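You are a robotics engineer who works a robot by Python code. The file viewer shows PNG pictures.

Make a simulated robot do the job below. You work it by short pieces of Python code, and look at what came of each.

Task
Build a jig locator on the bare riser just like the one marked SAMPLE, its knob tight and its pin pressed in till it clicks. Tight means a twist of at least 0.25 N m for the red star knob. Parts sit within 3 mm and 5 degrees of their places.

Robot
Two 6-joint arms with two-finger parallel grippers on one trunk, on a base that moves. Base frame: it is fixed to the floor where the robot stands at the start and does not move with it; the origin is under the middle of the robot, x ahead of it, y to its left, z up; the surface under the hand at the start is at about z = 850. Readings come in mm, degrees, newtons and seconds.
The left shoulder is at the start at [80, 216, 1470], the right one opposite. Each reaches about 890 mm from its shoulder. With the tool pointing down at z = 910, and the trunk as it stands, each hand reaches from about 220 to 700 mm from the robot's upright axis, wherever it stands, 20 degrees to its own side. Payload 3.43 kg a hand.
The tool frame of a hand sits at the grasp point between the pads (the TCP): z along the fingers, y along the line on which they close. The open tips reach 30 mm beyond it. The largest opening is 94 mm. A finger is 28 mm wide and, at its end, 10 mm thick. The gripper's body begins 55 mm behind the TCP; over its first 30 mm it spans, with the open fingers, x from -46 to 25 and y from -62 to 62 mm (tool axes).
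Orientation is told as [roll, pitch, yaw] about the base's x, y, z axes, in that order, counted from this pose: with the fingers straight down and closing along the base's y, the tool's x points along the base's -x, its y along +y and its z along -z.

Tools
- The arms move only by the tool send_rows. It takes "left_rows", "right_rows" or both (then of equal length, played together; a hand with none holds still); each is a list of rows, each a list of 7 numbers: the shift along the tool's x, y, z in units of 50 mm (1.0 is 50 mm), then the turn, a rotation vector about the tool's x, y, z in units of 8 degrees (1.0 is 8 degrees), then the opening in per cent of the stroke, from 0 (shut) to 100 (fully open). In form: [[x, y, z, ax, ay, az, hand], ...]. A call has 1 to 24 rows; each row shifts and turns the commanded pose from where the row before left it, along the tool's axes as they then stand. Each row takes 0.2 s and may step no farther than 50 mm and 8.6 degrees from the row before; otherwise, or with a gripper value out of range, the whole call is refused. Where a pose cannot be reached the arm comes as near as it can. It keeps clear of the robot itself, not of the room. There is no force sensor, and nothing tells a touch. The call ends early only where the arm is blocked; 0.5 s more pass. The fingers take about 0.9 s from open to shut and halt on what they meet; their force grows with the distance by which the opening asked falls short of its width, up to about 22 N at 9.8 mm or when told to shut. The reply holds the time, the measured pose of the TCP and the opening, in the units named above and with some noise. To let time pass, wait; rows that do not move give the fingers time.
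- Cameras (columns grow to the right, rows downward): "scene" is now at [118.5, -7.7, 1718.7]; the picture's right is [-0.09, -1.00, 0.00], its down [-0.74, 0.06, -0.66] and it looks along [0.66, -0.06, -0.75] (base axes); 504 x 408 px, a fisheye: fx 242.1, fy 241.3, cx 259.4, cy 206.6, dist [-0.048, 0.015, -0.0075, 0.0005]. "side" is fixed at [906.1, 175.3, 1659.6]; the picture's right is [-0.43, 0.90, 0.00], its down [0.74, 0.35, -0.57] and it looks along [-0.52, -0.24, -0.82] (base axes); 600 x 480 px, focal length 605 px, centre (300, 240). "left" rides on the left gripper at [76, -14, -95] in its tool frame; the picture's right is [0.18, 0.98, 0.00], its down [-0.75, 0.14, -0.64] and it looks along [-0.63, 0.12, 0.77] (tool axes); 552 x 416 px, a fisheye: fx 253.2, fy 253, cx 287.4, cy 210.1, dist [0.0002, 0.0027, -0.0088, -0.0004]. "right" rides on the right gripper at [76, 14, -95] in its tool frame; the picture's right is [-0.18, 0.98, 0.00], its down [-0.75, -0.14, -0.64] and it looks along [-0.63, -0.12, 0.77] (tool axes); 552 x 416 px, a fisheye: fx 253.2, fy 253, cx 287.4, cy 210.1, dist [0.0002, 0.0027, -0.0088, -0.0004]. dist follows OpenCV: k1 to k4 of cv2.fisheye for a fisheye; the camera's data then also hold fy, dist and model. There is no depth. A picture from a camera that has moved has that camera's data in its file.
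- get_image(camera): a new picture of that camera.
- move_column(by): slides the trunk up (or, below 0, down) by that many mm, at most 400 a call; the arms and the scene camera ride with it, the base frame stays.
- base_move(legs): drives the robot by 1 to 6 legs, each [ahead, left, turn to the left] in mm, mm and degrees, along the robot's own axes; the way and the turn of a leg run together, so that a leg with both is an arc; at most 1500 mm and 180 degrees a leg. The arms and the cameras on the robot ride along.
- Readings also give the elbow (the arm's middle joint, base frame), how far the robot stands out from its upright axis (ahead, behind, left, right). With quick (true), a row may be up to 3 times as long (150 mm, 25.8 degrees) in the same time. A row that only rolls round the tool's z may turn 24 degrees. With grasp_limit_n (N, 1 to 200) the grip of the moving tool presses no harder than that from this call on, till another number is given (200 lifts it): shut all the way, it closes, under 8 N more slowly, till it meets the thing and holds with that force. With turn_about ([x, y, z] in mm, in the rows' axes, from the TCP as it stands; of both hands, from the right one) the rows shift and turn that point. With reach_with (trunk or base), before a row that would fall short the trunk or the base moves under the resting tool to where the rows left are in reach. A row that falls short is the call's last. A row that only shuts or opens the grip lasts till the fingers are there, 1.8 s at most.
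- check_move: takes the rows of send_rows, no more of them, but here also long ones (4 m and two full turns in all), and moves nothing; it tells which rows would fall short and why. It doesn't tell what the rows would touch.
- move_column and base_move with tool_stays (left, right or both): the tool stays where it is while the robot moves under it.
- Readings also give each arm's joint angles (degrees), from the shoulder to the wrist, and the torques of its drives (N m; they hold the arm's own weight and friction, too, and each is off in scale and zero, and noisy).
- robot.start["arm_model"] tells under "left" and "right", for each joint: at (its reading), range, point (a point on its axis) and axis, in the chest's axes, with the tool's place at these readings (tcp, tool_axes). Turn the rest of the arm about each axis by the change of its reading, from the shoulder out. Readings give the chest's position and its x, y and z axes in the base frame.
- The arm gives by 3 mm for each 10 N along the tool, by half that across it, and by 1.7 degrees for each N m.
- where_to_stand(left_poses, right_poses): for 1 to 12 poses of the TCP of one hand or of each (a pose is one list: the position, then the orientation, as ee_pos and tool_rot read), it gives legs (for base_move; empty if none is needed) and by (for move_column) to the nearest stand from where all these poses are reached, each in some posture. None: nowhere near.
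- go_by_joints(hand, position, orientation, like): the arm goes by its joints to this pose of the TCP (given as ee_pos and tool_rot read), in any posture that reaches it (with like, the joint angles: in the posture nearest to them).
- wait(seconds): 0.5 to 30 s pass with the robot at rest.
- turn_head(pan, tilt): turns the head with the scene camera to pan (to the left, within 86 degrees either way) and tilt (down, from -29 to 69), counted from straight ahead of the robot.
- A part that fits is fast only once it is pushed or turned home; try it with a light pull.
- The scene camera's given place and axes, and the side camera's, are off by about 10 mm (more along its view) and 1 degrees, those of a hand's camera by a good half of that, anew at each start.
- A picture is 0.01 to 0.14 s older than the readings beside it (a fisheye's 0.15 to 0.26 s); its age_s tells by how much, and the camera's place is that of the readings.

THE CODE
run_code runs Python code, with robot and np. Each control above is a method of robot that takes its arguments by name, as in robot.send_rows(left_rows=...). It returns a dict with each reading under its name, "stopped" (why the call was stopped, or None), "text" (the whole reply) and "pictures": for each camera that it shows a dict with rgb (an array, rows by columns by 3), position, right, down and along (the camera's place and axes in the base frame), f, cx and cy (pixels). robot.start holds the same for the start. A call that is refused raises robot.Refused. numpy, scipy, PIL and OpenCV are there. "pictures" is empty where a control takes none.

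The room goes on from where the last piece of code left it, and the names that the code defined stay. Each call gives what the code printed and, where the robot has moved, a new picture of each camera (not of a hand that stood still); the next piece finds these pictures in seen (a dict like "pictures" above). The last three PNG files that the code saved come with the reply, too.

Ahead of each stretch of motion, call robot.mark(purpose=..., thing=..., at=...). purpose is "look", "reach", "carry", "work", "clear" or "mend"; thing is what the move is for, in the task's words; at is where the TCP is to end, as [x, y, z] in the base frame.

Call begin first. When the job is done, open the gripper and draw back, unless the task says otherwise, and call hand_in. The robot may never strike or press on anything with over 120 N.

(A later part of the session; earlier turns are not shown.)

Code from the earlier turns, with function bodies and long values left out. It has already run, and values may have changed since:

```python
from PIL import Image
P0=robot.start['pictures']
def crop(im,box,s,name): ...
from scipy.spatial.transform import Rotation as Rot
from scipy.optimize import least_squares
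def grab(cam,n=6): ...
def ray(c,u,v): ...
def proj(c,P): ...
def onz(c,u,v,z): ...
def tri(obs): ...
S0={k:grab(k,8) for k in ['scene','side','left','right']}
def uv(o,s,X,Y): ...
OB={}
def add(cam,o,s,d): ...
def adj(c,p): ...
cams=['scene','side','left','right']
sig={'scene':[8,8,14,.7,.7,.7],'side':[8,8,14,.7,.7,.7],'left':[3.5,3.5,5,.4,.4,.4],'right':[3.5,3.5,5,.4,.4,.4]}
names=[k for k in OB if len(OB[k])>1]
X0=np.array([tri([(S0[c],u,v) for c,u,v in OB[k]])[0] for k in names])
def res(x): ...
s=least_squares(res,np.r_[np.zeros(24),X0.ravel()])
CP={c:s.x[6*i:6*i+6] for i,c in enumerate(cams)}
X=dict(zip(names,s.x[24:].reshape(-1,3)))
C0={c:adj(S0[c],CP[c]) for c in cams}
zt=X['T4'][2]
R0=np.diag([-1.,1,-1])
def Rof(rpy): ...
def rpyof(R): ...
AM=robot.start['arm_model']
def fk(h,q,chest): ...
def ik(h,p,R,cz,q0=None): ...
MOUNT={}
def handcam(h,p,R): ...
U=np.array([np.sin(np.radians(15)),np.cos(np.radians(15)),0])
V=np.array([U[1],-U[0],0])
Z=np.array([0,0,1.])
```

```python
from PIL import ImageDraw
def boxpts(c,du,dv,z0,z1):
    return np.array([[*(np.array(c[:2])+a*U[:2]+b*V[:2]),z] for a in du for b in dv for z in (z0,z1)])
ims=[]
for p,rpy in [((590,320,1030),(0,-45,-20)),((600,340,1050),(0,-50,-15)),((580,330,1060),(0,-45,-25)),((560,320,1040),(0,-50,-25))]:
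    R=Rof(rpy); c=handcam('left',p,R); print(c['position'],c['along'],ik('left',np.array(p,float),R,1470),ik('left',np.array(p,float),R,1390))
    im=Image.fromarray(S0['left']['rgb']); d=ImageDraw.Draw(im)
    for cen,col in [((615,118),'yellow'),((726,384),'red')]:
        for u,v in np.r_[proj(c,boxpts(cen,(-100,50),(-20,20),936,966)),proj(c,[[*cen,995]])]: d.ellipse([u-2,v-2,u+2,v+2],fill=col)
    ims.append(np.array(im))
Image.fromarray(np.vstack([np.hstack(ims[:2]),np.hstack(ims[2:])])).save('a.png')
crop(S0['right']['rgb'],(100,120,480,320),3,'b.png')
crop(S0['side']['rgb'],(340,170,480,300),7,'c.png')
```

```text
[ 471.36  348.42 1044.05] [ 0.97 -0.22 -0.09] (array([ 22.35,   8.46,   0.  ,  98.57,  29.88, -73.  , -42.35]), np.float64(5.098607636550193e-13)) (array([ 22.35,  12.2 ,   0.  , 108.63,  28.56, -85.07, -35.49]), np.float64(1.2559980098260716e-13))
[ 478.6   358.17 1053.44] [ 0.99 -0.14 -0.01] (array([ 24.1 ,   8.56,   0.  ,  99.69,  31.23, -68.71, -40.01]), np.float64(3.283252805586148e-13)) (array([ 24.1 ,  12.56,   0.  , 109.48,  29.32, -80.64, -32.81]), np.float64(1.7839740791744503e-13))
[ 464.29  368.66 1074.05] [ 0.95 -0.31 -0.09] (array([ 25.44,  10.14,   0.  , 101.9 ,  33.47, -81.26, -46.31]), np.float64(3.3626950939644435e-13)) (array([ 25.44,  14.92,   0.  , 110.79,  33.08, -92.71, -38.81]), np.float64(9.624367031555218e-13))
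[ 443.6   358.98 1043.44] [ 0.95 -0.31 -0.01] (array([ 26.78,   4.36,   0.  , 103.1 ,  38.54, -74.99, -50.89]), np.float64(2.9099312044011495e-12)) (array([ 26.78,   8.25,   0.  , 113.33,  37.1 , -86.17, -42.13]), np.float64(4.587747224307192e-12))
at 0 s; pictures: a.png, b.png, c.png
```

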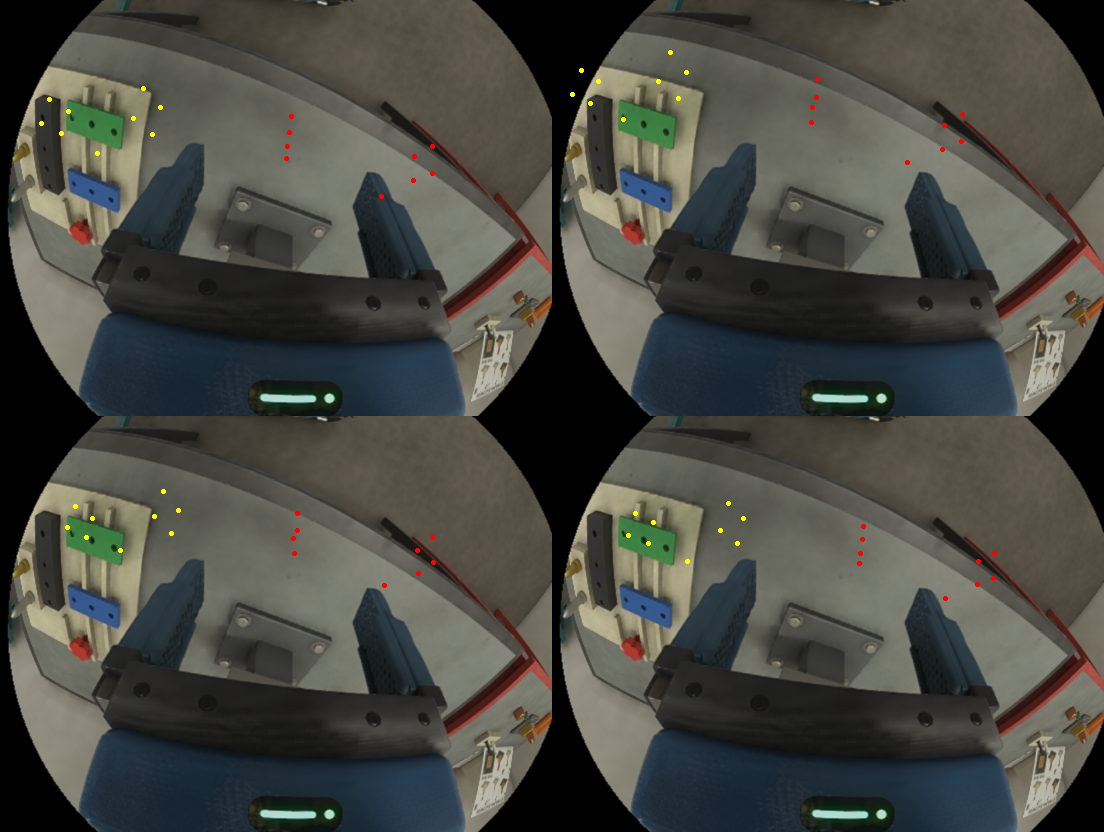

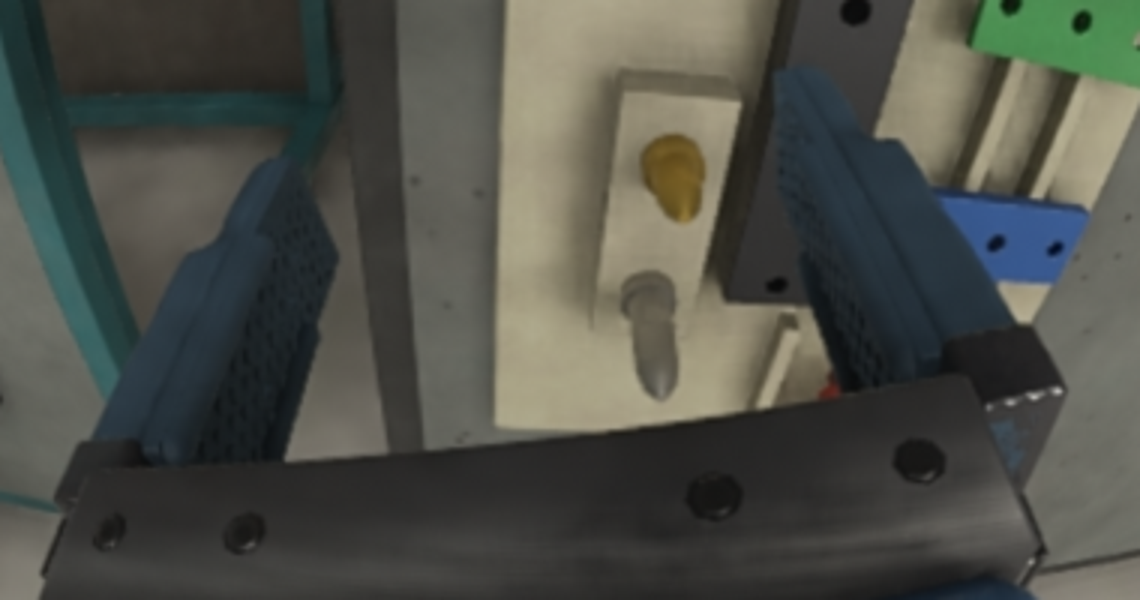

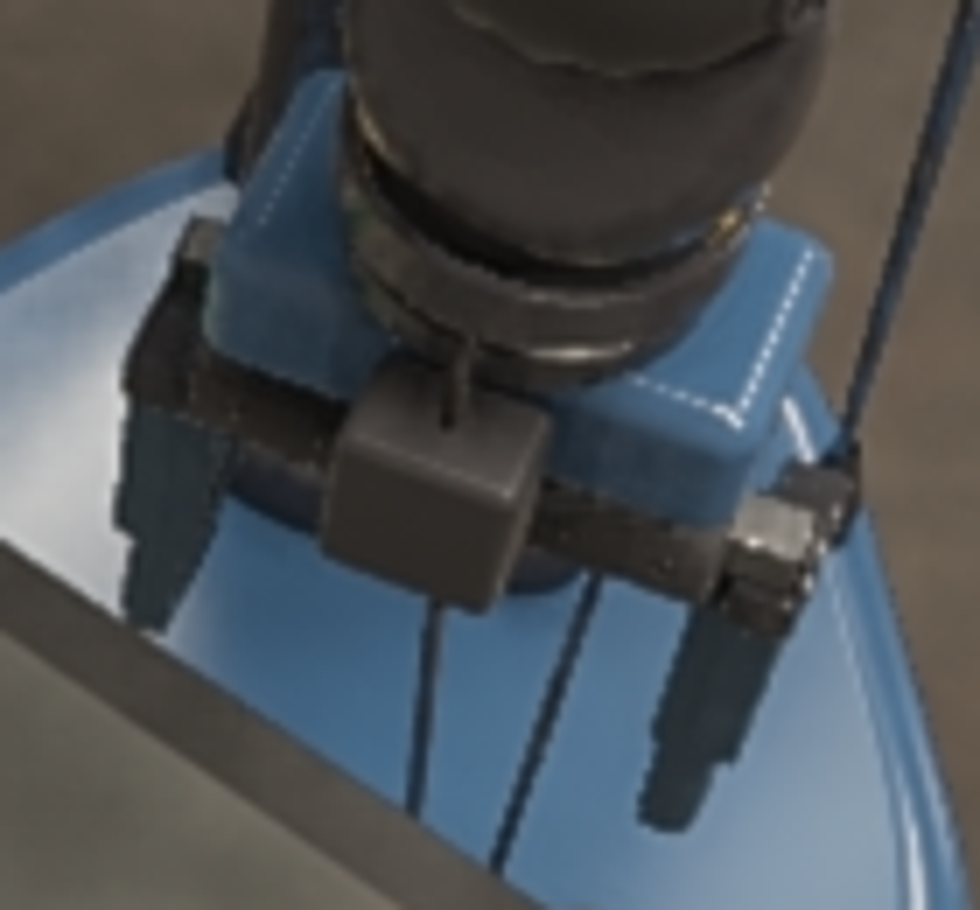

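```python
CMD={h:[np.array(robot.start[h+'_ee_pos'],float),Rof([0,0,0])] for h in ['left','right']}
GR={'left':100.,'right':100.}
LAST=dict(robot.start)
def ease(t): return t*t*(3-2*t)
def bez(ctrl,t):
    c=[np.array(a,float) for a in ctrl]
    while len(c)>1: c=[(1-t)*a+t*b for a,b in zip(c[:-1],c[1:])]
    return c[0]
def poses(h,p1,R1=None,via=(),n=None,g=None,vmax=42,wmax=7.5,rwin=(0,1),gwin=(0,1)):
    p0,Ra=CMD[h]; R1=Ra if R1 is None else R1
    ctrl=[p0,*via,p1]; tt=np.linspace(0,1,400); pp=np.array([bez(ctrl,t) for t in tt])
    L=np.r_[0,np.cumsum(np.linalg.norm(np.diff(pp,axis=0),axis=1))]+tt*1e-6
    w=Rot.from_matrix(Ra.T@R1).as_rotvec(); ang=np.degrees(np.linalg.norm(w))
    if n is None: n=int(max(1,np.ceil(1.5*L[-1]/vmax),np.ceil(1.5*ang/wmax/(rwin[1]-rwin[0]))))
    out=[]; g0=GR[h]; g=g0 if g is None else g
    for i in range(1,n+1):
        t=i/n; s=ease(t)*L[-1]
        p=np.array([np.interp(s,L,pp[:,k]) for k in range(3)])
        tr=ease(np.clip((t-rwin[0])/(rwin[1]-rwin[0]),0,1))
        out.append((p,Ra@Rot.from_rotvec(w*tr).as_matrix(),g if t>gwin[0] else g0))
    return out
def torows(h,ps):
    p,R=CMD[h]; rows=[]
    for q,Q,g in ps:
        rows.append([*(R.T@(q-p)/50),*(np.degrees(Rot.from_matrix(R.T@Q).as_rotvec())/8),float(g)]); p,R=q,Q
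    return [[float(x) for x in r] for r in rows]
def show(r,h):
    print(h,'t',r.get('t'),'stop',r['stopped'],'pos',r[h+'_ee_pos'],'rot',r[h+'_tool_rot'],'w',r[h+'_grip_width'],'| cmd',CMD[h][0],rpyof(CMD[h][1]))
    print('   q',r[h+'_joint angles'],'tau',r[h+'_joint torques'],'chest',r['chest position'])
def run(h,ps,**kw):
    global LAST
    rows=torows(h,ps)
    r=robot.send_rows(**{h+'_rows':rows},**kw); LAST=r
    CMD[h]=[ps[-1][0].copy(),ps[-1][1].copy()]; GR[h]=ps[-1][2]
    show(r,h)
    if r['stopped']: print(r['text'])
    return r
def chk(h,ps): print(robot.check_move(**{h+'_rows':torows(h,ps)})['text'])
ps=poses('left',(575,325,1110),Rof([0,-45,-25]))
print(len(ps)); chk('left',ps)
robot.mark(purpose='look',thing='jig locator marked SAMPLE',at=[575,325,1110])
r=run('left',ps); print(r['text']); print(r['pictures'].keys())
L1=grab('left',8); print({k:v for k,v in L1.items() if k!='rgb'})
Image.fromarray(L1['rgb']).resize((1104,832),Image.BICUBIC).save('a.png')
```

```text
11
every row is in reach
left t 2.7 stop None pos [576.1, 327.1, 1110.7] rot [0.0, -45.0, -24.9] w 94.0 | cmd [ 575.  325. 1110.] [  0. -45. -25.]
   q [25.2, 12.0, 0.0, 109.1, 32.9, -88.6, -41.0] tau [0.6, 13.05, 0.38, 6.73, 0.43, 0.55, 0.03] chest [-0.3, 0.3, 1469.5]
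t: 2.7
left_ee_pos: [576.1, 327.1, 1110.7]
left_tool_rot: [0.0, -45.0, -24.9]
left_grip_width: 94.0
left_joint angles: [25.2, 12.0, 0.0, 109.1, 32.9, -88.6, -41.0]
left_joint torques: [0.6, 13.05, 0.38, 6.73, 0.43, 0.55, 0.03]
left_elbow: [180.6, 263.5, 1122.7]
right_ee_pos: [441.0, -294.9, 998.3]
right_tool_rot: [0.1, -0.1, 0.0]
right_grip_width: 94.2
right_joint angles: [12.4, 4.3, 0.0, 109.4, 0.0, -113.7, -12.4]
right_joint torques: [-0.38, 9.84, -0.33, 6.25, 0.0, -0.03, -0.1]
right_elbow: [143.7, -228.5, 1110.2]
left joints allow a turn about the tool's z of: [130.0, -210.0]
trunk travel left (down, up): [-801.0, 39.0]
robot x, y, heading: [0.6, -0.4, 0.1]
stands out: [628.0, 332.0, 446.0, 357.0]
chest position: [-0.3, 0.3, 1469.5]
chest axes: [[1.0, 0.0, -0.0002], [0.0, 1.0, 0.0], [0.0002, 0.0, 1.0]]
head pan, tilt: [-4.9, 48.3]
dict_keys([])
{'position': array([ 460.7,  363.5, 1122.5]), 'right': array([ 0.3 ,  0.95, -0.13]), 'down': array([0.13, 0.1 , 0.99]), 'along': array([ 0.95, -0.31, -0.09]), 'f': 253.2, 'cx': 287.4, 'cy': 210.1, 'fy': 253.0, 'dist': array([ 0.  ,  0.  , -0.01, -0.  ]), 'model': 'fisheye', 'age_s': 0.194, 'read': {'stopped': None, 'taken': ''}}
at 3 s; pictures: scene, left, side, a.png
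```

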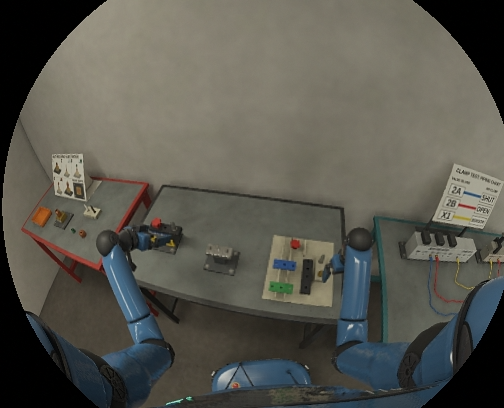

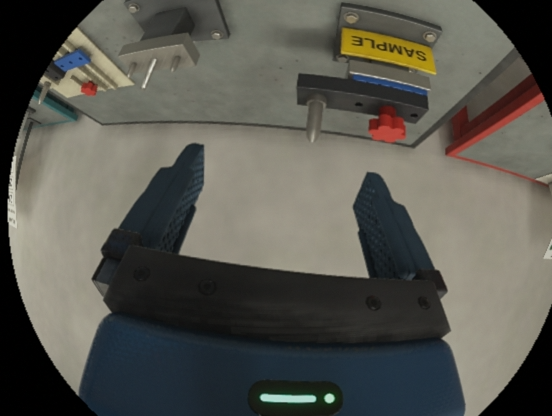

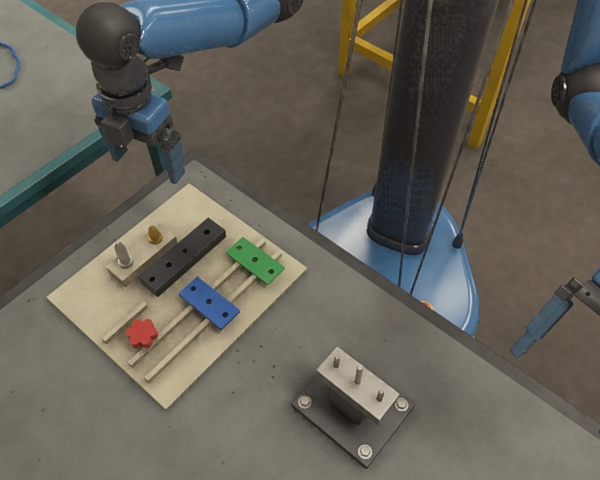

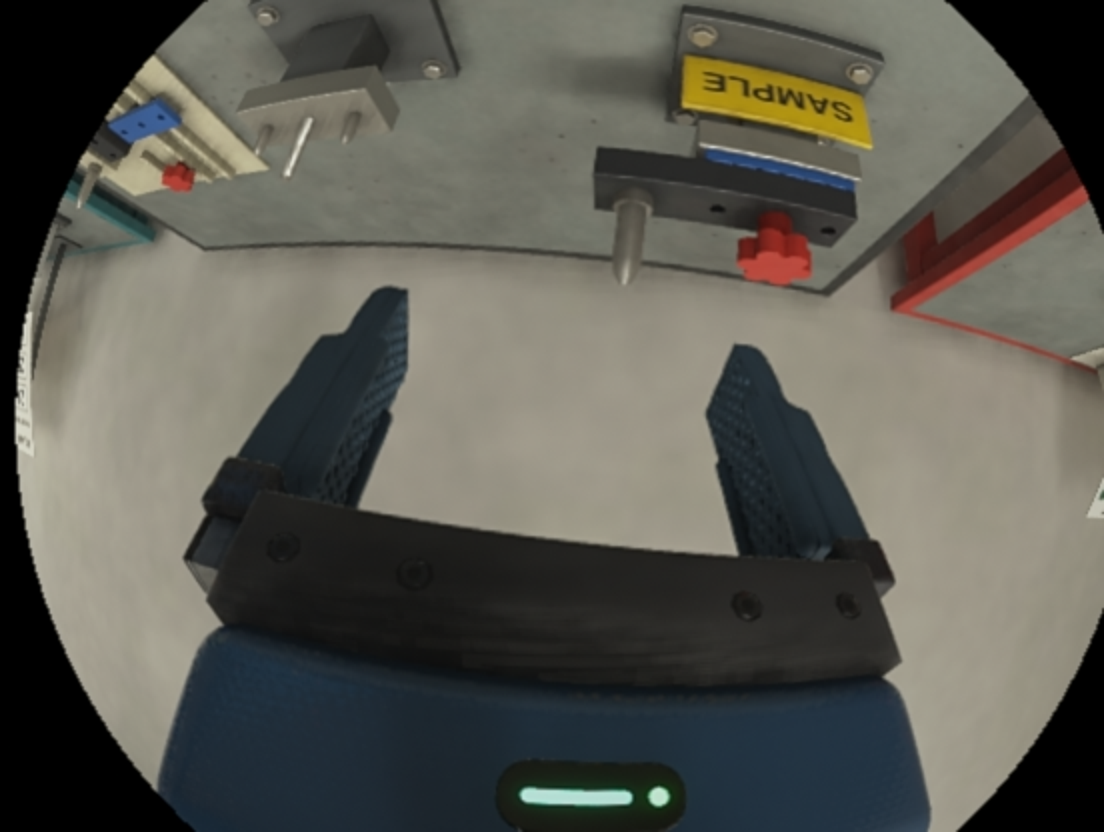

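```python
def cropr(im,box,s,name):
    x0,y0,x1,y1=box
    Image.fromarray(im[y0:y1,x0:x1]).resize((int((x1-x0)*s),int((y1-y0)*s)),Image.BICUBIC).rotate(180).save(name)
cropr(L1['rgb'],(285,0,450,150),7,'a.png')
def uvz(P): return np.array([P@U,P@V,P[2]])
def W(u,v,z): return u*U+v*V+z*Z
sd=C0['side']
for n,pts,z in [('blue',[(670,427),(839,563),(765,632),(595,496)],873),('bar',[(714,191),(781,240),(508,485),(436,428)],873.1),('block',[(582,263),(372,442),(305,388)],875)]:
    print(n,[uvz(onz(sd,*uv((30,170),4,*p),z)) for p in pts])
for k in X: print(k,uvz(X[k]))
# finger profile (right camera), on plane tool x=+14 / y=47
c=C0['right']; pR=np.array(robot.start['right_ee_pos']); RR=Rof(robot.start['right_tool_rot'])
for n,p in dict(tipin=(779,72),tipout=(828,75),s0=(872,140),s1=(897,141),top=(1012,325),Ltipin=(288,160),Ltipout=(262,163),Ls0=(218,240),Ls1=(188,253),Ltop=(92,440)).items():
    d=RR.T@ray(c,*uv((100,120),3,*p)); o=RR.T@(c['position']-pR)
    print(n,[o+d*(xx-o[0])/d[0] for xx in (14,10)])
crop(S0['side']['rgb'],(95,215,195,360),8,'b.png')
```

```text
blue [array([-26.99, 564.49, 873.  ]), array([ 62.58, 564.96, 873.  ]), array([ 61.75, 602.58, 873.  ]), array([-26.46, 603.76, 873.  ])]
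bar [array([-94.86, 474.33, 873.1 ]), array([-56.7 , 474.23, 873.1 ]), array([-54.73, 621.72, 873.1 ]), array([-94.46, 622.71, 873.1 ])]
block [array([-107.94,  534.6 ,  875.  ]), array([-106.94,  643.05,  875.  ]), array([-145.37,  644.01,  875.  ])]
G1 [-17.68 483.2  869.77]
G2 [ 16.39 482.88 869.8 ]
G3 [ 50.15 482.85 869.77]
B1 [-17.32 583.07 872.99]
B2 [ 16.49 583.17 872.97]
B3 [ 50.46 583.17 872.97]
K1 [-76.99 495.59 873.14]
K2 [-76.52 543.96 873.14]
K3 [-76.97 578.19 873.14]
K4 [-76.88 611.86 873.12]
ST [-127.94  618.37  927.51]
BT [-128.02  558.21  906.37]
KN [-15.09 683.02 881.79]
M1 [-187.82  433.69  851.63]
M2 [ 80.83 433.27 851.65]
M3 [ 81.35 732.85 851.65]
M4 [-187.55  733.45  851.64]
RB [323.56 521.96 863.2 ]
RC [221.2  604.52 863.22]
T4 [223.35 584.27 936.54]
RA [220.8  521.92 863.22]
tipin [array([14.  , 42.71, 25.52]), array([10.  , 44.48, 33.38])]
tipout [array([14.  , 51.  , 22.01]), array([10.  , 53.29, 29.64])]
s0 [array([14.  , 51.27, -1.04]), array([10.  , 53.58,  5.13])]
s1 [array([14.  , 55.05, -2.2 ]), array([10.  , 57.6 ,  3.89])]
top [array([ 14.  ,  55.28, -42.81]), array([ 10.  ,  57.86, -39.32])]
Ltipin [array([ 14.  , -51.78,  24.68]), array([ 10.  , -56.06,  32.48])]
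Ltipout [array([ 14.  , -58.24,  25.92]), array([ 10.  , -62.94,  33.81])]
Ls0 [array([ 14.  , -58.43,   0.81]), array([ 10.  , -63.13,   7.08])]
Ls1 [array([ 14.  , -64.12,  -1.43]), array([ 10.  , -69.19,   4.71])]
Ltop [array([ 14.  , -64.16, -43.19]), array([ 10.  , -69.23, -39.73])]
at 3 s; pictures: a.png, b.png
```

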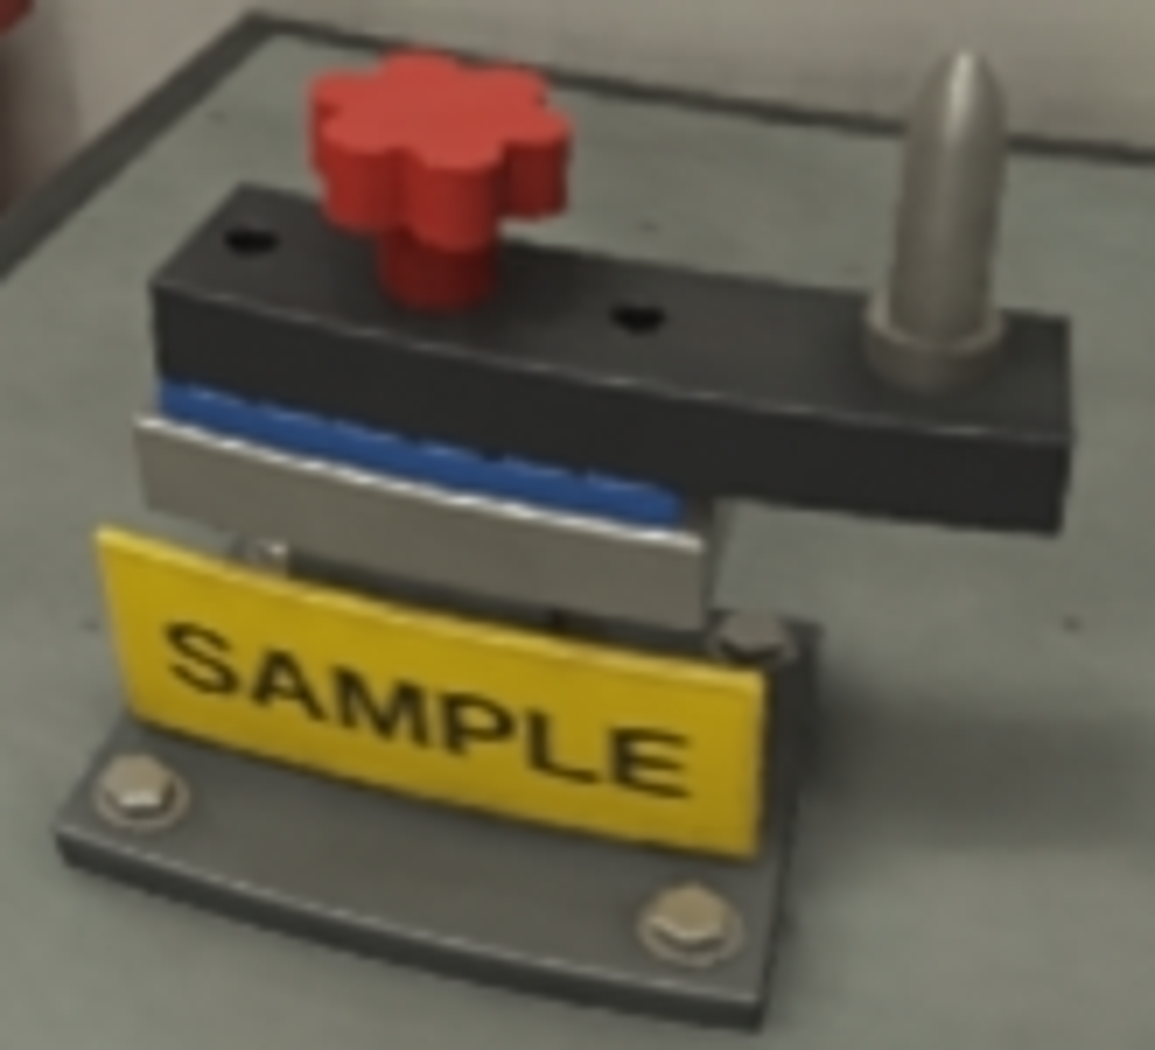

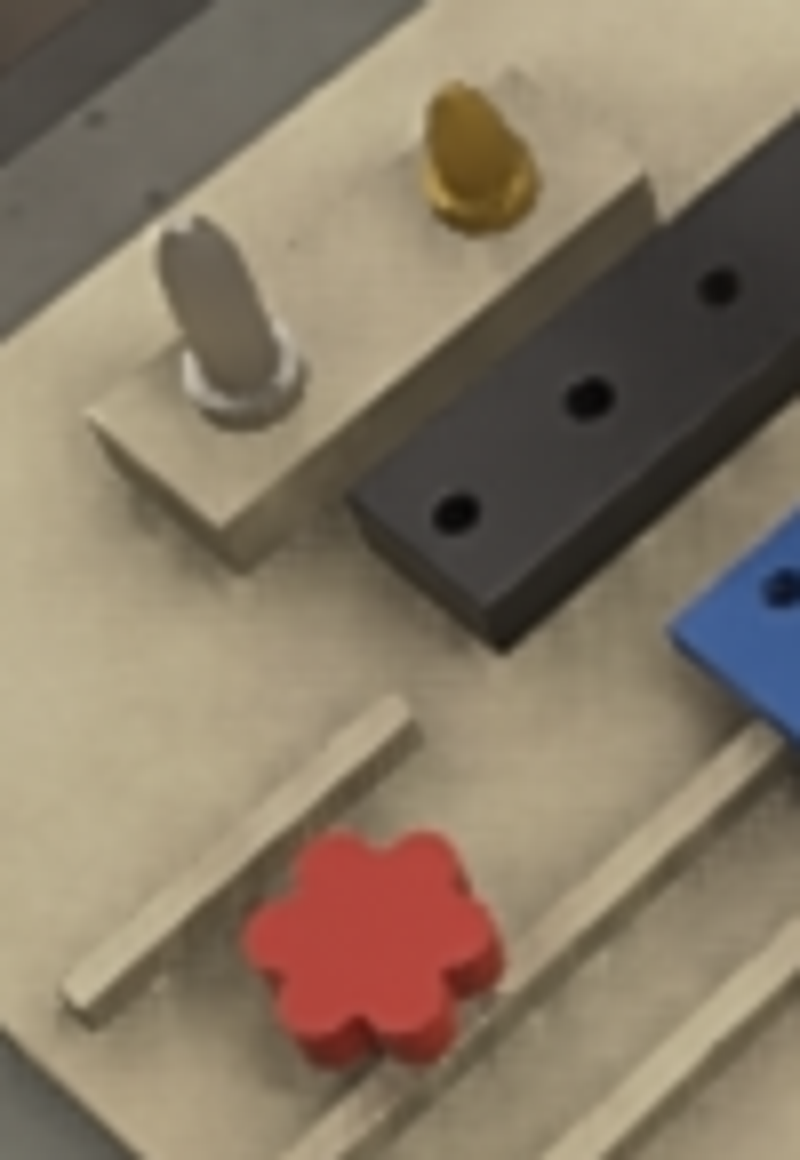

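```python
for i in range(3):
    p=robot.get_image(camera='right')['pictures']['right']; print(p['position'],np.round(p['along'],4).tolist())
tgt=W(16.5,583.2,1020)
ps=poses('right',tgt,Rof([0,0,75]),g=62,wmax=8)
print(len(ps)); chk('right',ps)
robot.mark(purpose='reach',thing='blue spacer plate',at=list(W(16.5,583.2,895)))
r=run('right',ps)
R1=grab('right',8); R1['rd']=r; print({k:v for k,v in R1.items() if k not in('rgb','rd')})
Image.fromarray(R1['rgb']).resize((1104,832),Image.BICUBIC).save('a.png')
```

```text
[ 365.1 -281.3 1094.8] [0.631, -0.1188, -0.7666]
[ 365.1 -281.3 1094.8] [0.631, -0.1188, -0.7666]
[ 365.1 -281.3 1094.8] [0.631, -0.1188, -0.7666]
15
every row is in reach
right t 6.2 stop None pos [567.5, -134.9, 1021.2] rot [-0.1, -0.2, 75.0] w 58.0 | cmd [ 567.6  -135.01 1020.  ] [ 0.  0. 75.]
   q [-9.3, 24.3, 0.0, 85.4, 0.1, -109.6, -65.6] tau [-0.87, 15.8, -0.23, 6.19, -0.02, -0.02, -0.11] chest [-0.1, 0.3, 1469.5]
{'position': array([ 535. , -206. , 1116.5]), 'right': array([-0.9 ,  0.43,  0.  ]), 'down': array([0.33, 0.69, 0.64]), 'along': array([ 0.28,  0.58, -0.77]), 'f': 253.2, 'cx': 287.4, 'cy': 210.1, 'fy': 253.0, 'dist': array([ 0.  ,  0.  , -0.01, -0.  ]), 'model': 'fisheye', 'age_s': 0.233, 'read': {'stopped': None, 'taken': ''}}
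at 6 s; pictures: scene, right, side, a.png
```

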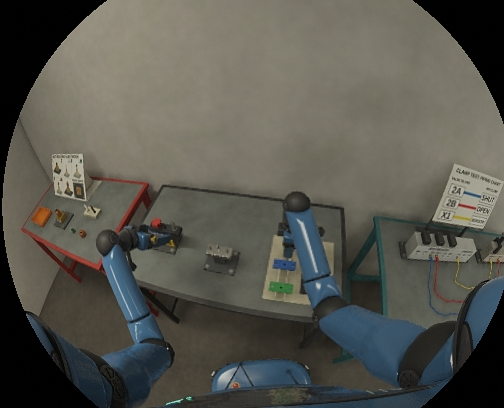

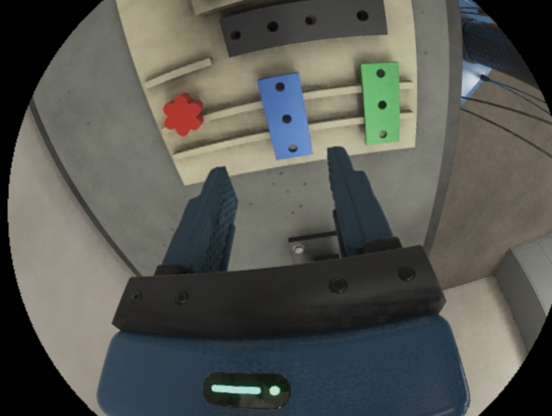

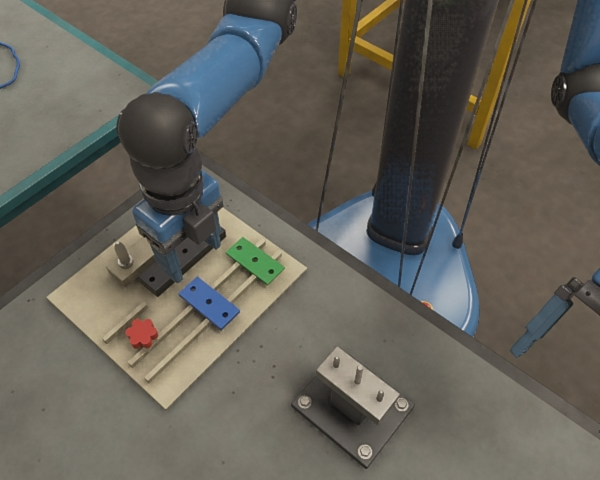

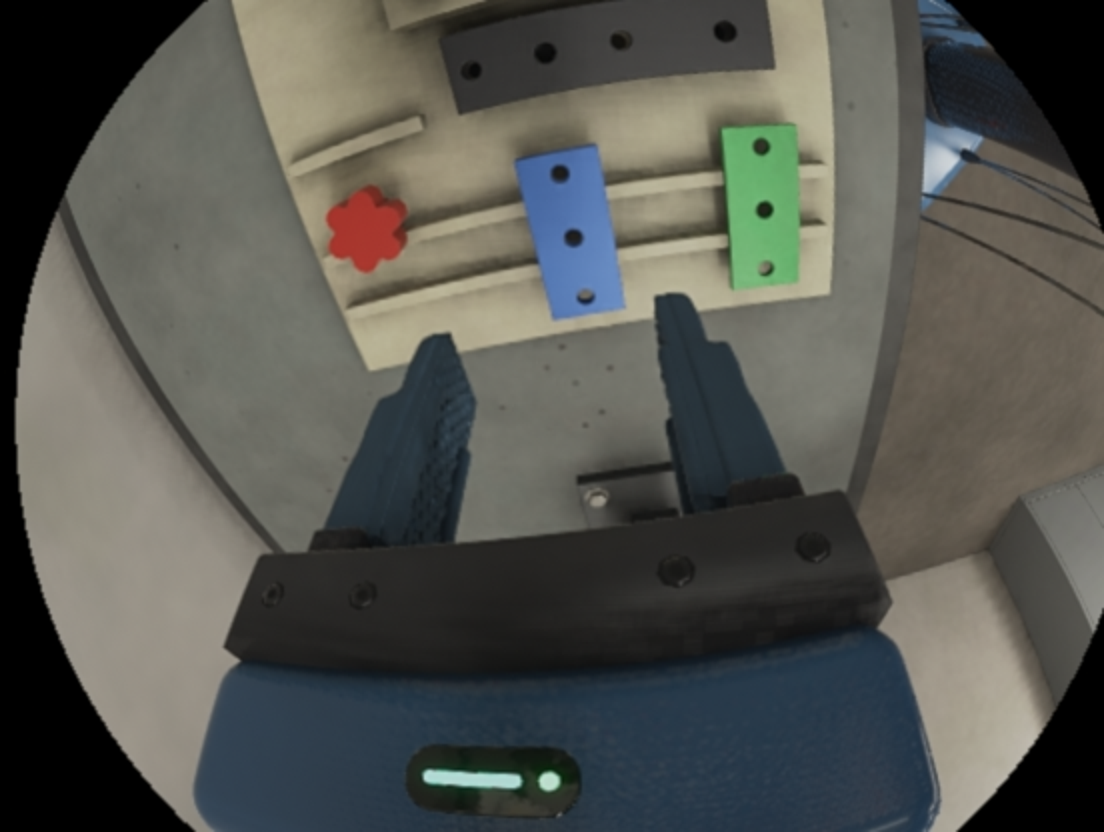

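```python
r=robot.move_column(by=-70); LAST=r
for h in CMD: CMD[h][0]=CMD[h][0]+np.array([0,0,-70.])
show(r,'right'); show(r,'left')
R2=grab('right',8); R2['rd']=r; L2=grab('left',8); L2['rd']=r
print(R2['position'],L2['position'])
Image.fromarray(R2['rgb']).resize((1104,832),Image.BICUBIC).save('a.png')
cropr(L2['rgb'],(80,10,240,150),7,'b.png')
```

```text
right t 7.6 stop None pos [568.1, -133.5, 952.3] rot [-0.2, -0.2, 74.9] w 58.0 | cmd [ 567.6  -135.01  950.  ] [ 0.  0. 75.]
   q [-9.3, 24.3, 0.0, 85.6, 0.1, -109.6, -65.6] tau [-0.08, 15.58, -0.44, 6.14, 0.03, 0.06, -0.14] chest [1.0, -0.0, 1400.4]
left t 7.6 stop None pos [576.7, 325.4, 1040.2] rot [0.0, -45.2, -24.8] w 94.0 | cmd [ 575.  325. 1040.] [  0. -45. -25.]
   q [25.2, 12.0, 0.0, 109.2, 32.9, -88.7, -41.0] tau [0.37, 13.05, 0.5, 6.34, 0.52, 0.7, -0.07] chest [1.0, -0.0, 1400.4]
[ 533.9 -204.8 1046.8] [ 462.3  362.9 1054.3]
at 8 s; pictures: scene, right, left, side, a.png, b.png
```

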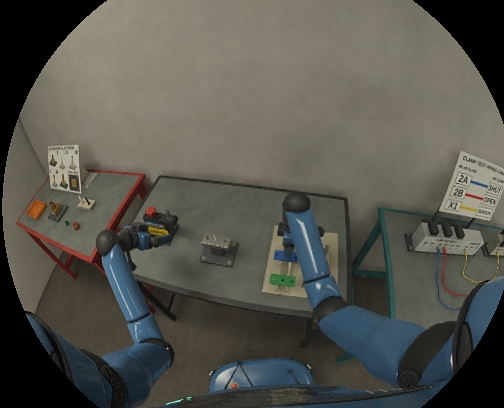

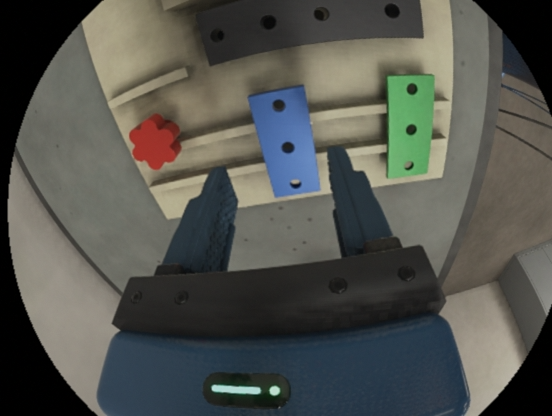

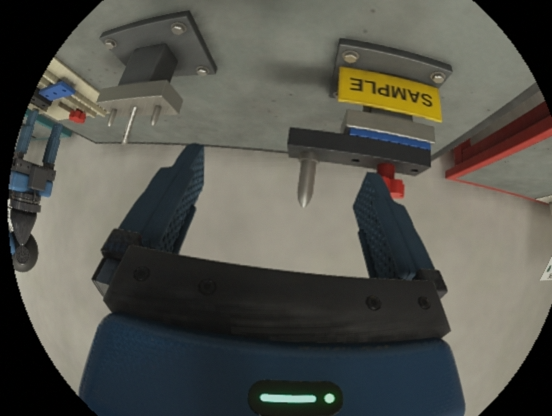

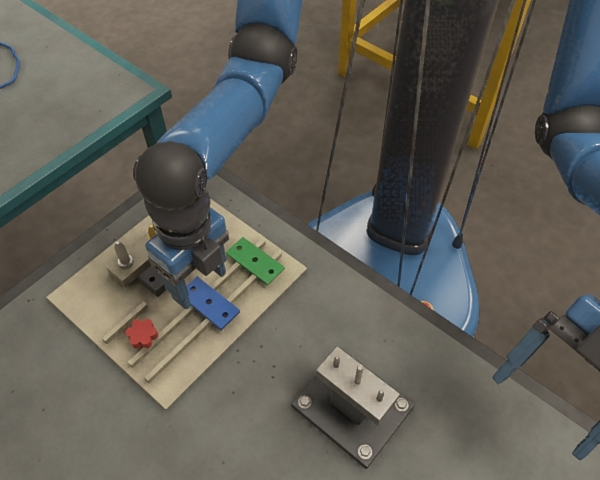

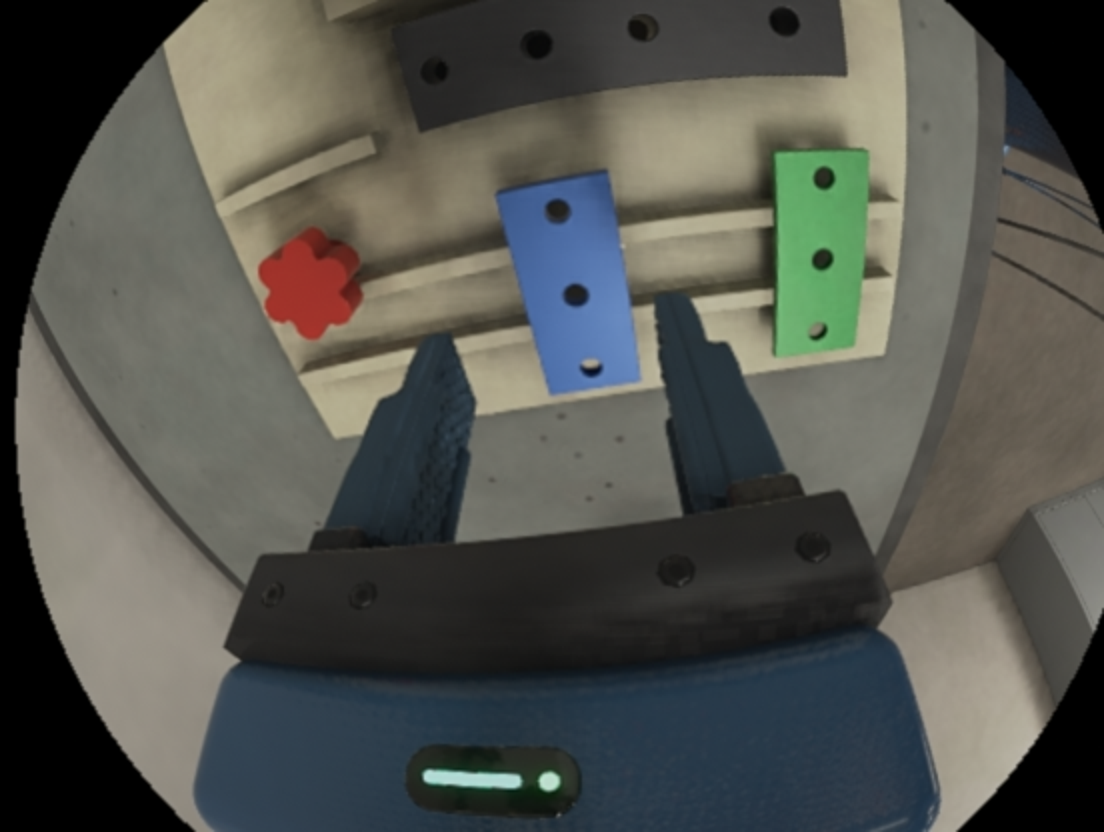

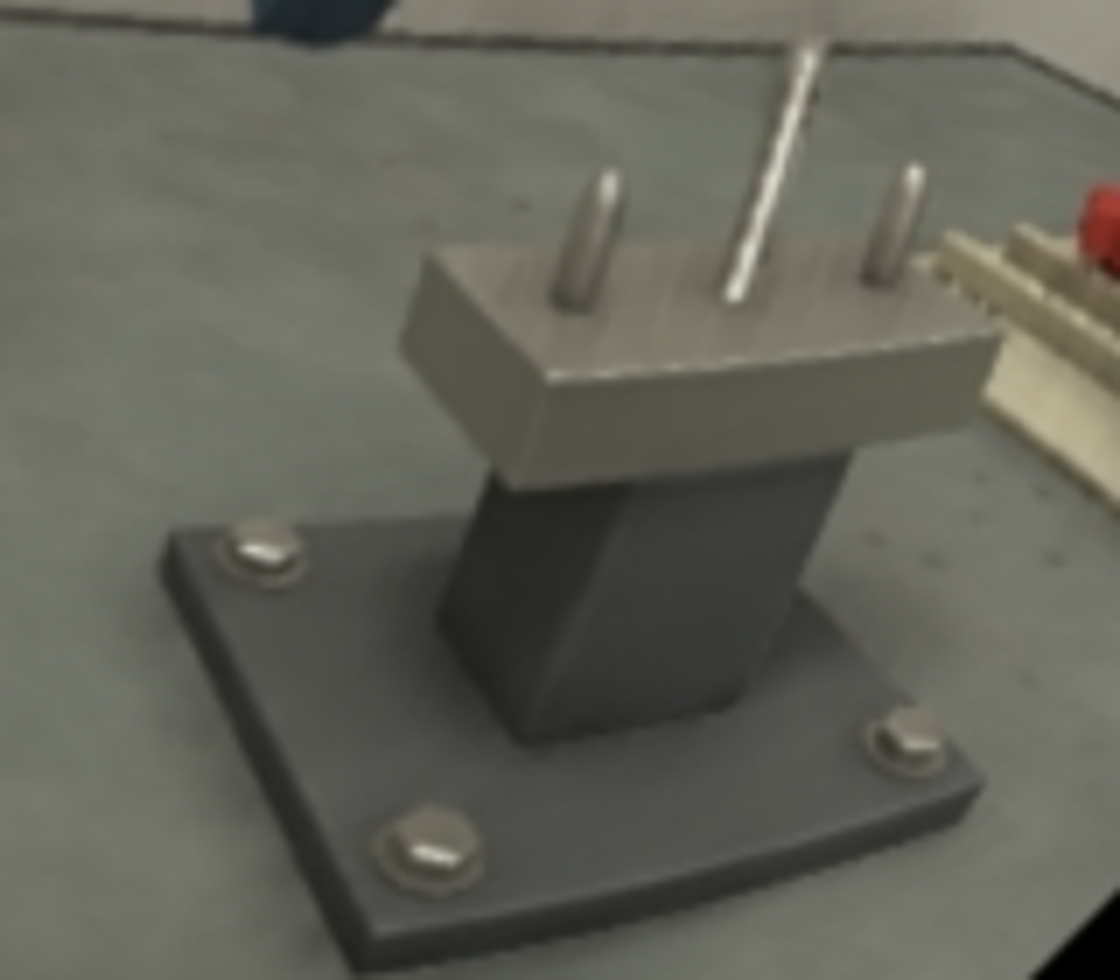

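```python
def gcrop(im,box,s,name=None,step=10,gain=1.0,marks=()):
    x0,y0,x1,y1=box
    a=np.clip(im[y0:y1,x0:x1].astype(float)*gain,0,255).astype(np.uint8)
    I=Image.fromarray(a).resize((int((x1-x0)*s),int((y1-y0)*s)),Image.BICUBIC); d=ImageDraw.Draw(I)
    for (u,v),col in marks:
        X_=(u-x0+.5)*s-.5;Y_=(v-y0+.5)*s-.5; d.ellipse([X_-1.5,Y_-1.5,X_+1.5,Y_+1.5],fill=col)
    if name: I.save(name)
    return np.array(I)
a=gcrop(R1['rgb'],(175,140,255,240),7,gain=1.6); b=gcrop(R1['rgb'],(310,140,390,240),7,gain=1.6)
Image.fromarray(np.hstack([a,b])).save('a.png')
a=gcrop(S0['right']['rgb'],(145,140,225,240),7,gain=1.6); b=gcrop(S0['right']['rgb'],(345,140,425,240),7,gain=1.6)
Image.fromarray(np.hstack([a,b])).save('b.png')
m=((S0['right']['rgb'].astype(float)+R1['rgb']+R2['rgb'])/3).astype(np.uint8)
a=gcrop(m,(105,265,205,340),6,gain=2.2); b=gcrop(m,(320,240,450,315),6,gain=2.2)
Image.fromarray(np.hstack([a,b])).save('c.png')
```

```text
at 8 s; pictures: a.png, b.png, c.png
```

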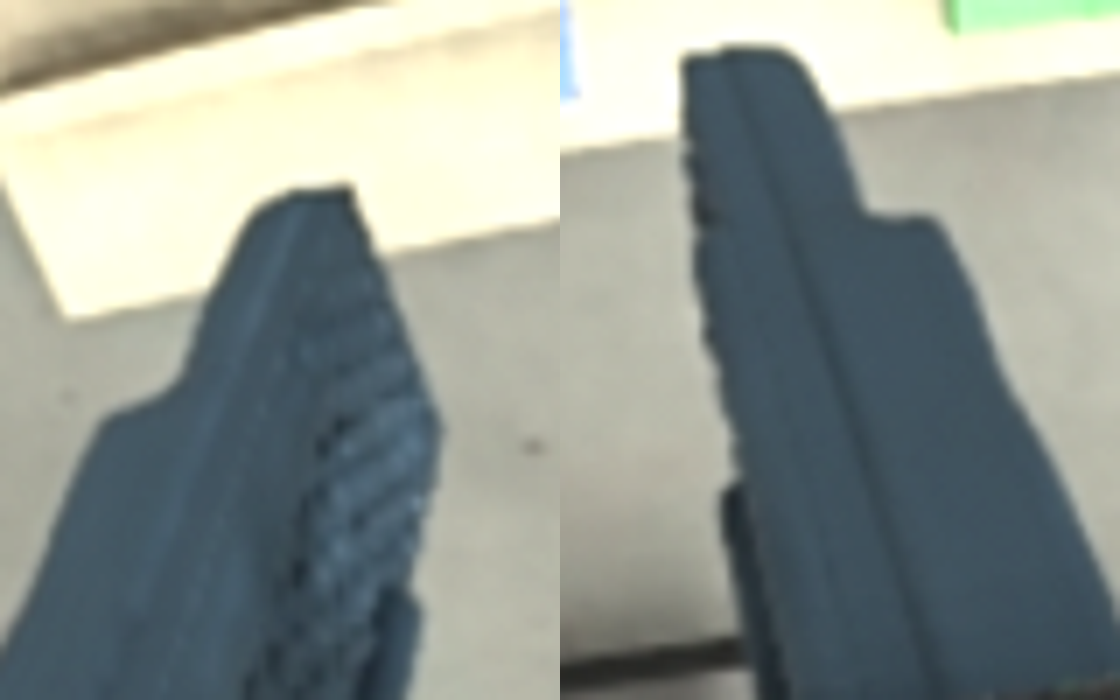

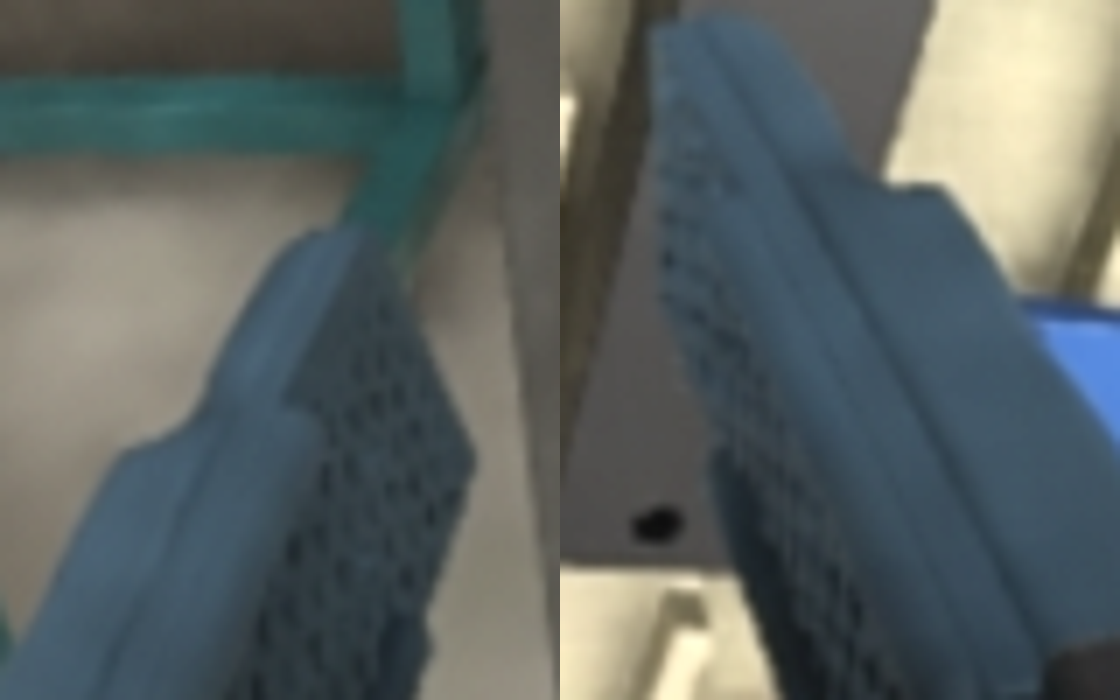

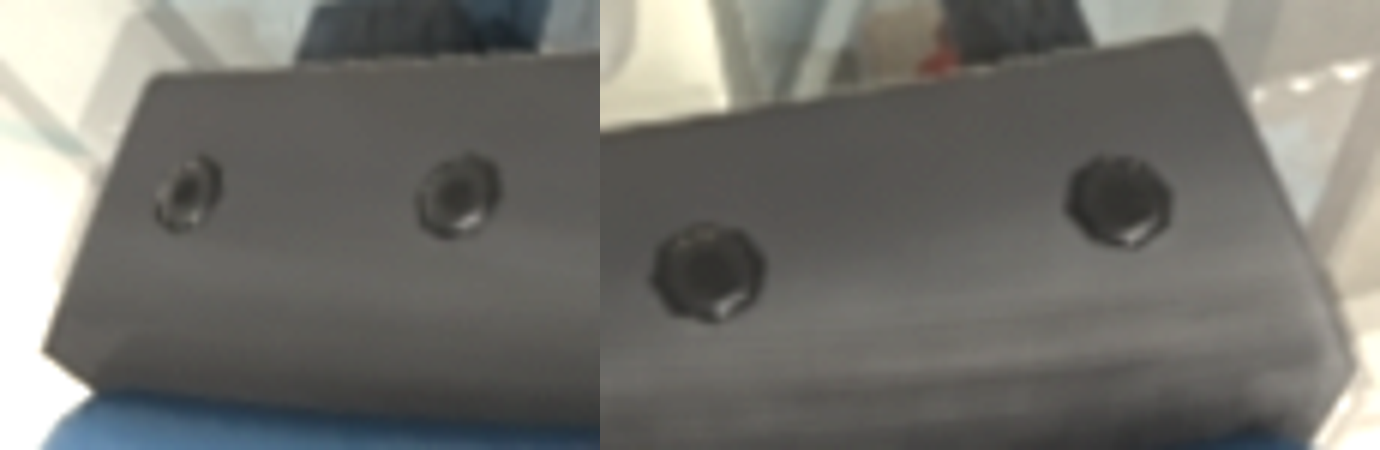

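```python
from scipy.ndimage import map_coordinates, gaussian_filter
def sample(c,P,im=None):
    im=c['rgb'] if im is None else im
    q=proj(c,P.reshape(-1,3))
    out=np.stack([map_coordinates(im[...,k].astype(float),[q[:,1],q[:,0]],order=3,mode='nearest') for k in range(3)],-1)
    return out.reshape(*P.shape[:-1],3)
def ortho(c,cen,half=(30,30),s=10,A=None,B=None):
    # picture right = A (default -U), up = B (default V)
    A=-U if A is None else A; B=V if B is None else B
    a=np.arange(-half[0]*s,half[0]*s+1)/s; b=-np.arange(-half[1]*s,half[1]*s+1)/s
    P=np.array(cen)[None,None]+a[None,:,None]*A+b[:,None,None]*B
    return np.clip(sample(c,P),0,255).astype(np.uint8)
def holefit(c,P,r0=4.4,its=4,A=None,B=None):
    A=U if A is None else A; B=V if B is None else B
    P=np.array(P,float)
    # coarse: darkest/most different blob
    g=np.arange(-7,7.01,.5); an=np.linspace(0,2*np.pi,24,endpoint=False); ring=np.cos(an)[:,None]*A+np.sin(an)[:,None]*B
    G=P+g[:,None,None]*A+g[None,:,None]*B
    o=sample(c,G[:,:,None]+ring*(r0+2.2)); i=sample(c,G[:,:,None]+ring*(r0-1.6))
    om=np.median(o,axis=2,keepdims=True)
    sc=np.minimum(np.linalg.norm(i-om,axis=-1),60).mean(-1)-np.linalg.norm(o-om,axis=-1).mean(-1)
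    k=np.unravel_index(sc.argmax(),sc.shape); P=G[k]; rr=r0
    an=np.linspace(0,2*np.pi,48,endpoint=False); ring=np.cos(an)[:,None]*A+np.sin(an)[:,None]*B
    for it in range(its):
        rs=np.arange(rr-2.5,rr+3.01,.1); S=sample(c,P+ring[:,None]*rs[None,:,None])
        out=np.median(S[:,-5:].reshape(-1,3),0); D=np.linalg.norm(S-out,axis=-1); e=[]
        for j in range(48):
            d=D[j]; th=d[:12].max()*.5; w=np.where(d>th)[0]; w=w[-1] if len(w) else 0; w=min(w,len(rs)-2)
            e.append(rs[w]+.1*np.clip((d[w]-th)/(d[w]-d[w+1]+1e-9),0,1))
        e=np.array(e)
        s=least_squares(lambda x:x[0]*np.cos(an)+x[1]*np.sin(an)+x[2]-e,[0,0,rr],loss='soft_l1',f_scale=.15)
        P=P+s.x[0]*A+s.x[1]*B; rr=s.x[2]
    return P,rr,np.std(s.fun)
NOM={}
for h,sg in [('left',-1),('right',1)]:
    t=np.array([76,14*sg,-95.]); al=np.array([0,0,0.])-t; al/=np.linalg.norm(al)
    Mx=MOUNT[h][1]; NOM[h]=(t,Rot.from_matrix(Mx).as_matrix())
    print(h,al,Mx[:,2].round(4),Mx[:,0].round(4))
for nm,c in [('R0',S0['right']),('R1',R1),('R2',R2)]:
    cc=adj(c,CP['right'])
    for k in ['G1','G2','G3','B1','B2','B3','K1','K2','K3','K4']:
        if nm=='R0' and k in('B1','K2','K3'): continue
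        P,rr,e=holefit(cc,X[k],5 if k=='K1' else 4.4); print(nm,k,uvz(P),round(rr,2),round(e,2))
```

```text
left [-0.62  0.11  0.78] [-0.63  0.12  0.77] [ 0.19  0.98 -0.  ]
right [-0.62 -0.11  0.78] [-0.63 -0.12  0.77] [-0.18  0.98  0.  ]
R0 G1 [-17.32 483.15 869.77] 4.3 0.09
R0 G2 [ 16.65 483.02 869.8 ] 4.49 0.09
R0 G3 [ 50.41 483.03 869.77] 4.53 0.25
R0 B2 [ 16.85 583.46 872.97] 4.22 0.11
R0 B3 [ 50.9  583.47 872.97] 3.79 0.18
R0 K1 [-76.86 495.79 873.14] 5.27 0.09
R0 K4 [-76.48 612.49 873.12] 4.12 0.22
R1 G1 [-11.05 485.04 869.77] 4.49 0.07
R1 G2 [ 23.04 485.03 869.8 ] 4.7 0.05
R1 G3 [ 57.03 485.01 869.77] 4.76 0.14
R1 B1 [-10.91 585.11 872.99] 4.28 0.05
R1 B2 [ 23.32 585.22 872.97] 4.66 0.09
R1 B3 [ 57.4  585.26 872.97] 4.65 0.16
R1 K1 [-70.29 497.94 873.14] 5.3 0.07
R1 K2 [-70.24 545.62 873.14] 4.73 0.44
R1 K3 [-70.26 579.77 873.14] 4.86 0.11
R1 K4 [-70.16 614.06 873.12] 4.56 0.32
R2 G1 [-10.63 483.12 869.77] 4.52 0.05
R2 G2 [ 23.43 483.09 869.8 ] 4.77 0.03
R2 G3 [ 57.4  483.08 869.77] 4.64 0.13
R2 B1 [-10.8  583.26 872.99] 4.38 0.13
R2 B2 [ 23.48 583.39 872.97] 4.79 0.07
R2 B3 [ 57.56 583.41 872.97] 4.53 0.17
R2 K1 [-69.88 496.1  873.14] 5.33 0.07
R2 K2 [-69.92 543.66 873.14] 4.88 0.2
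R2 K3 [-70.04 577.81 873.14] 4.85 0.2
R2 K4 [-70.06 612.12 873.12] 4.58 0.15
at 8 s; pictures: none, as the robot has not moved
```

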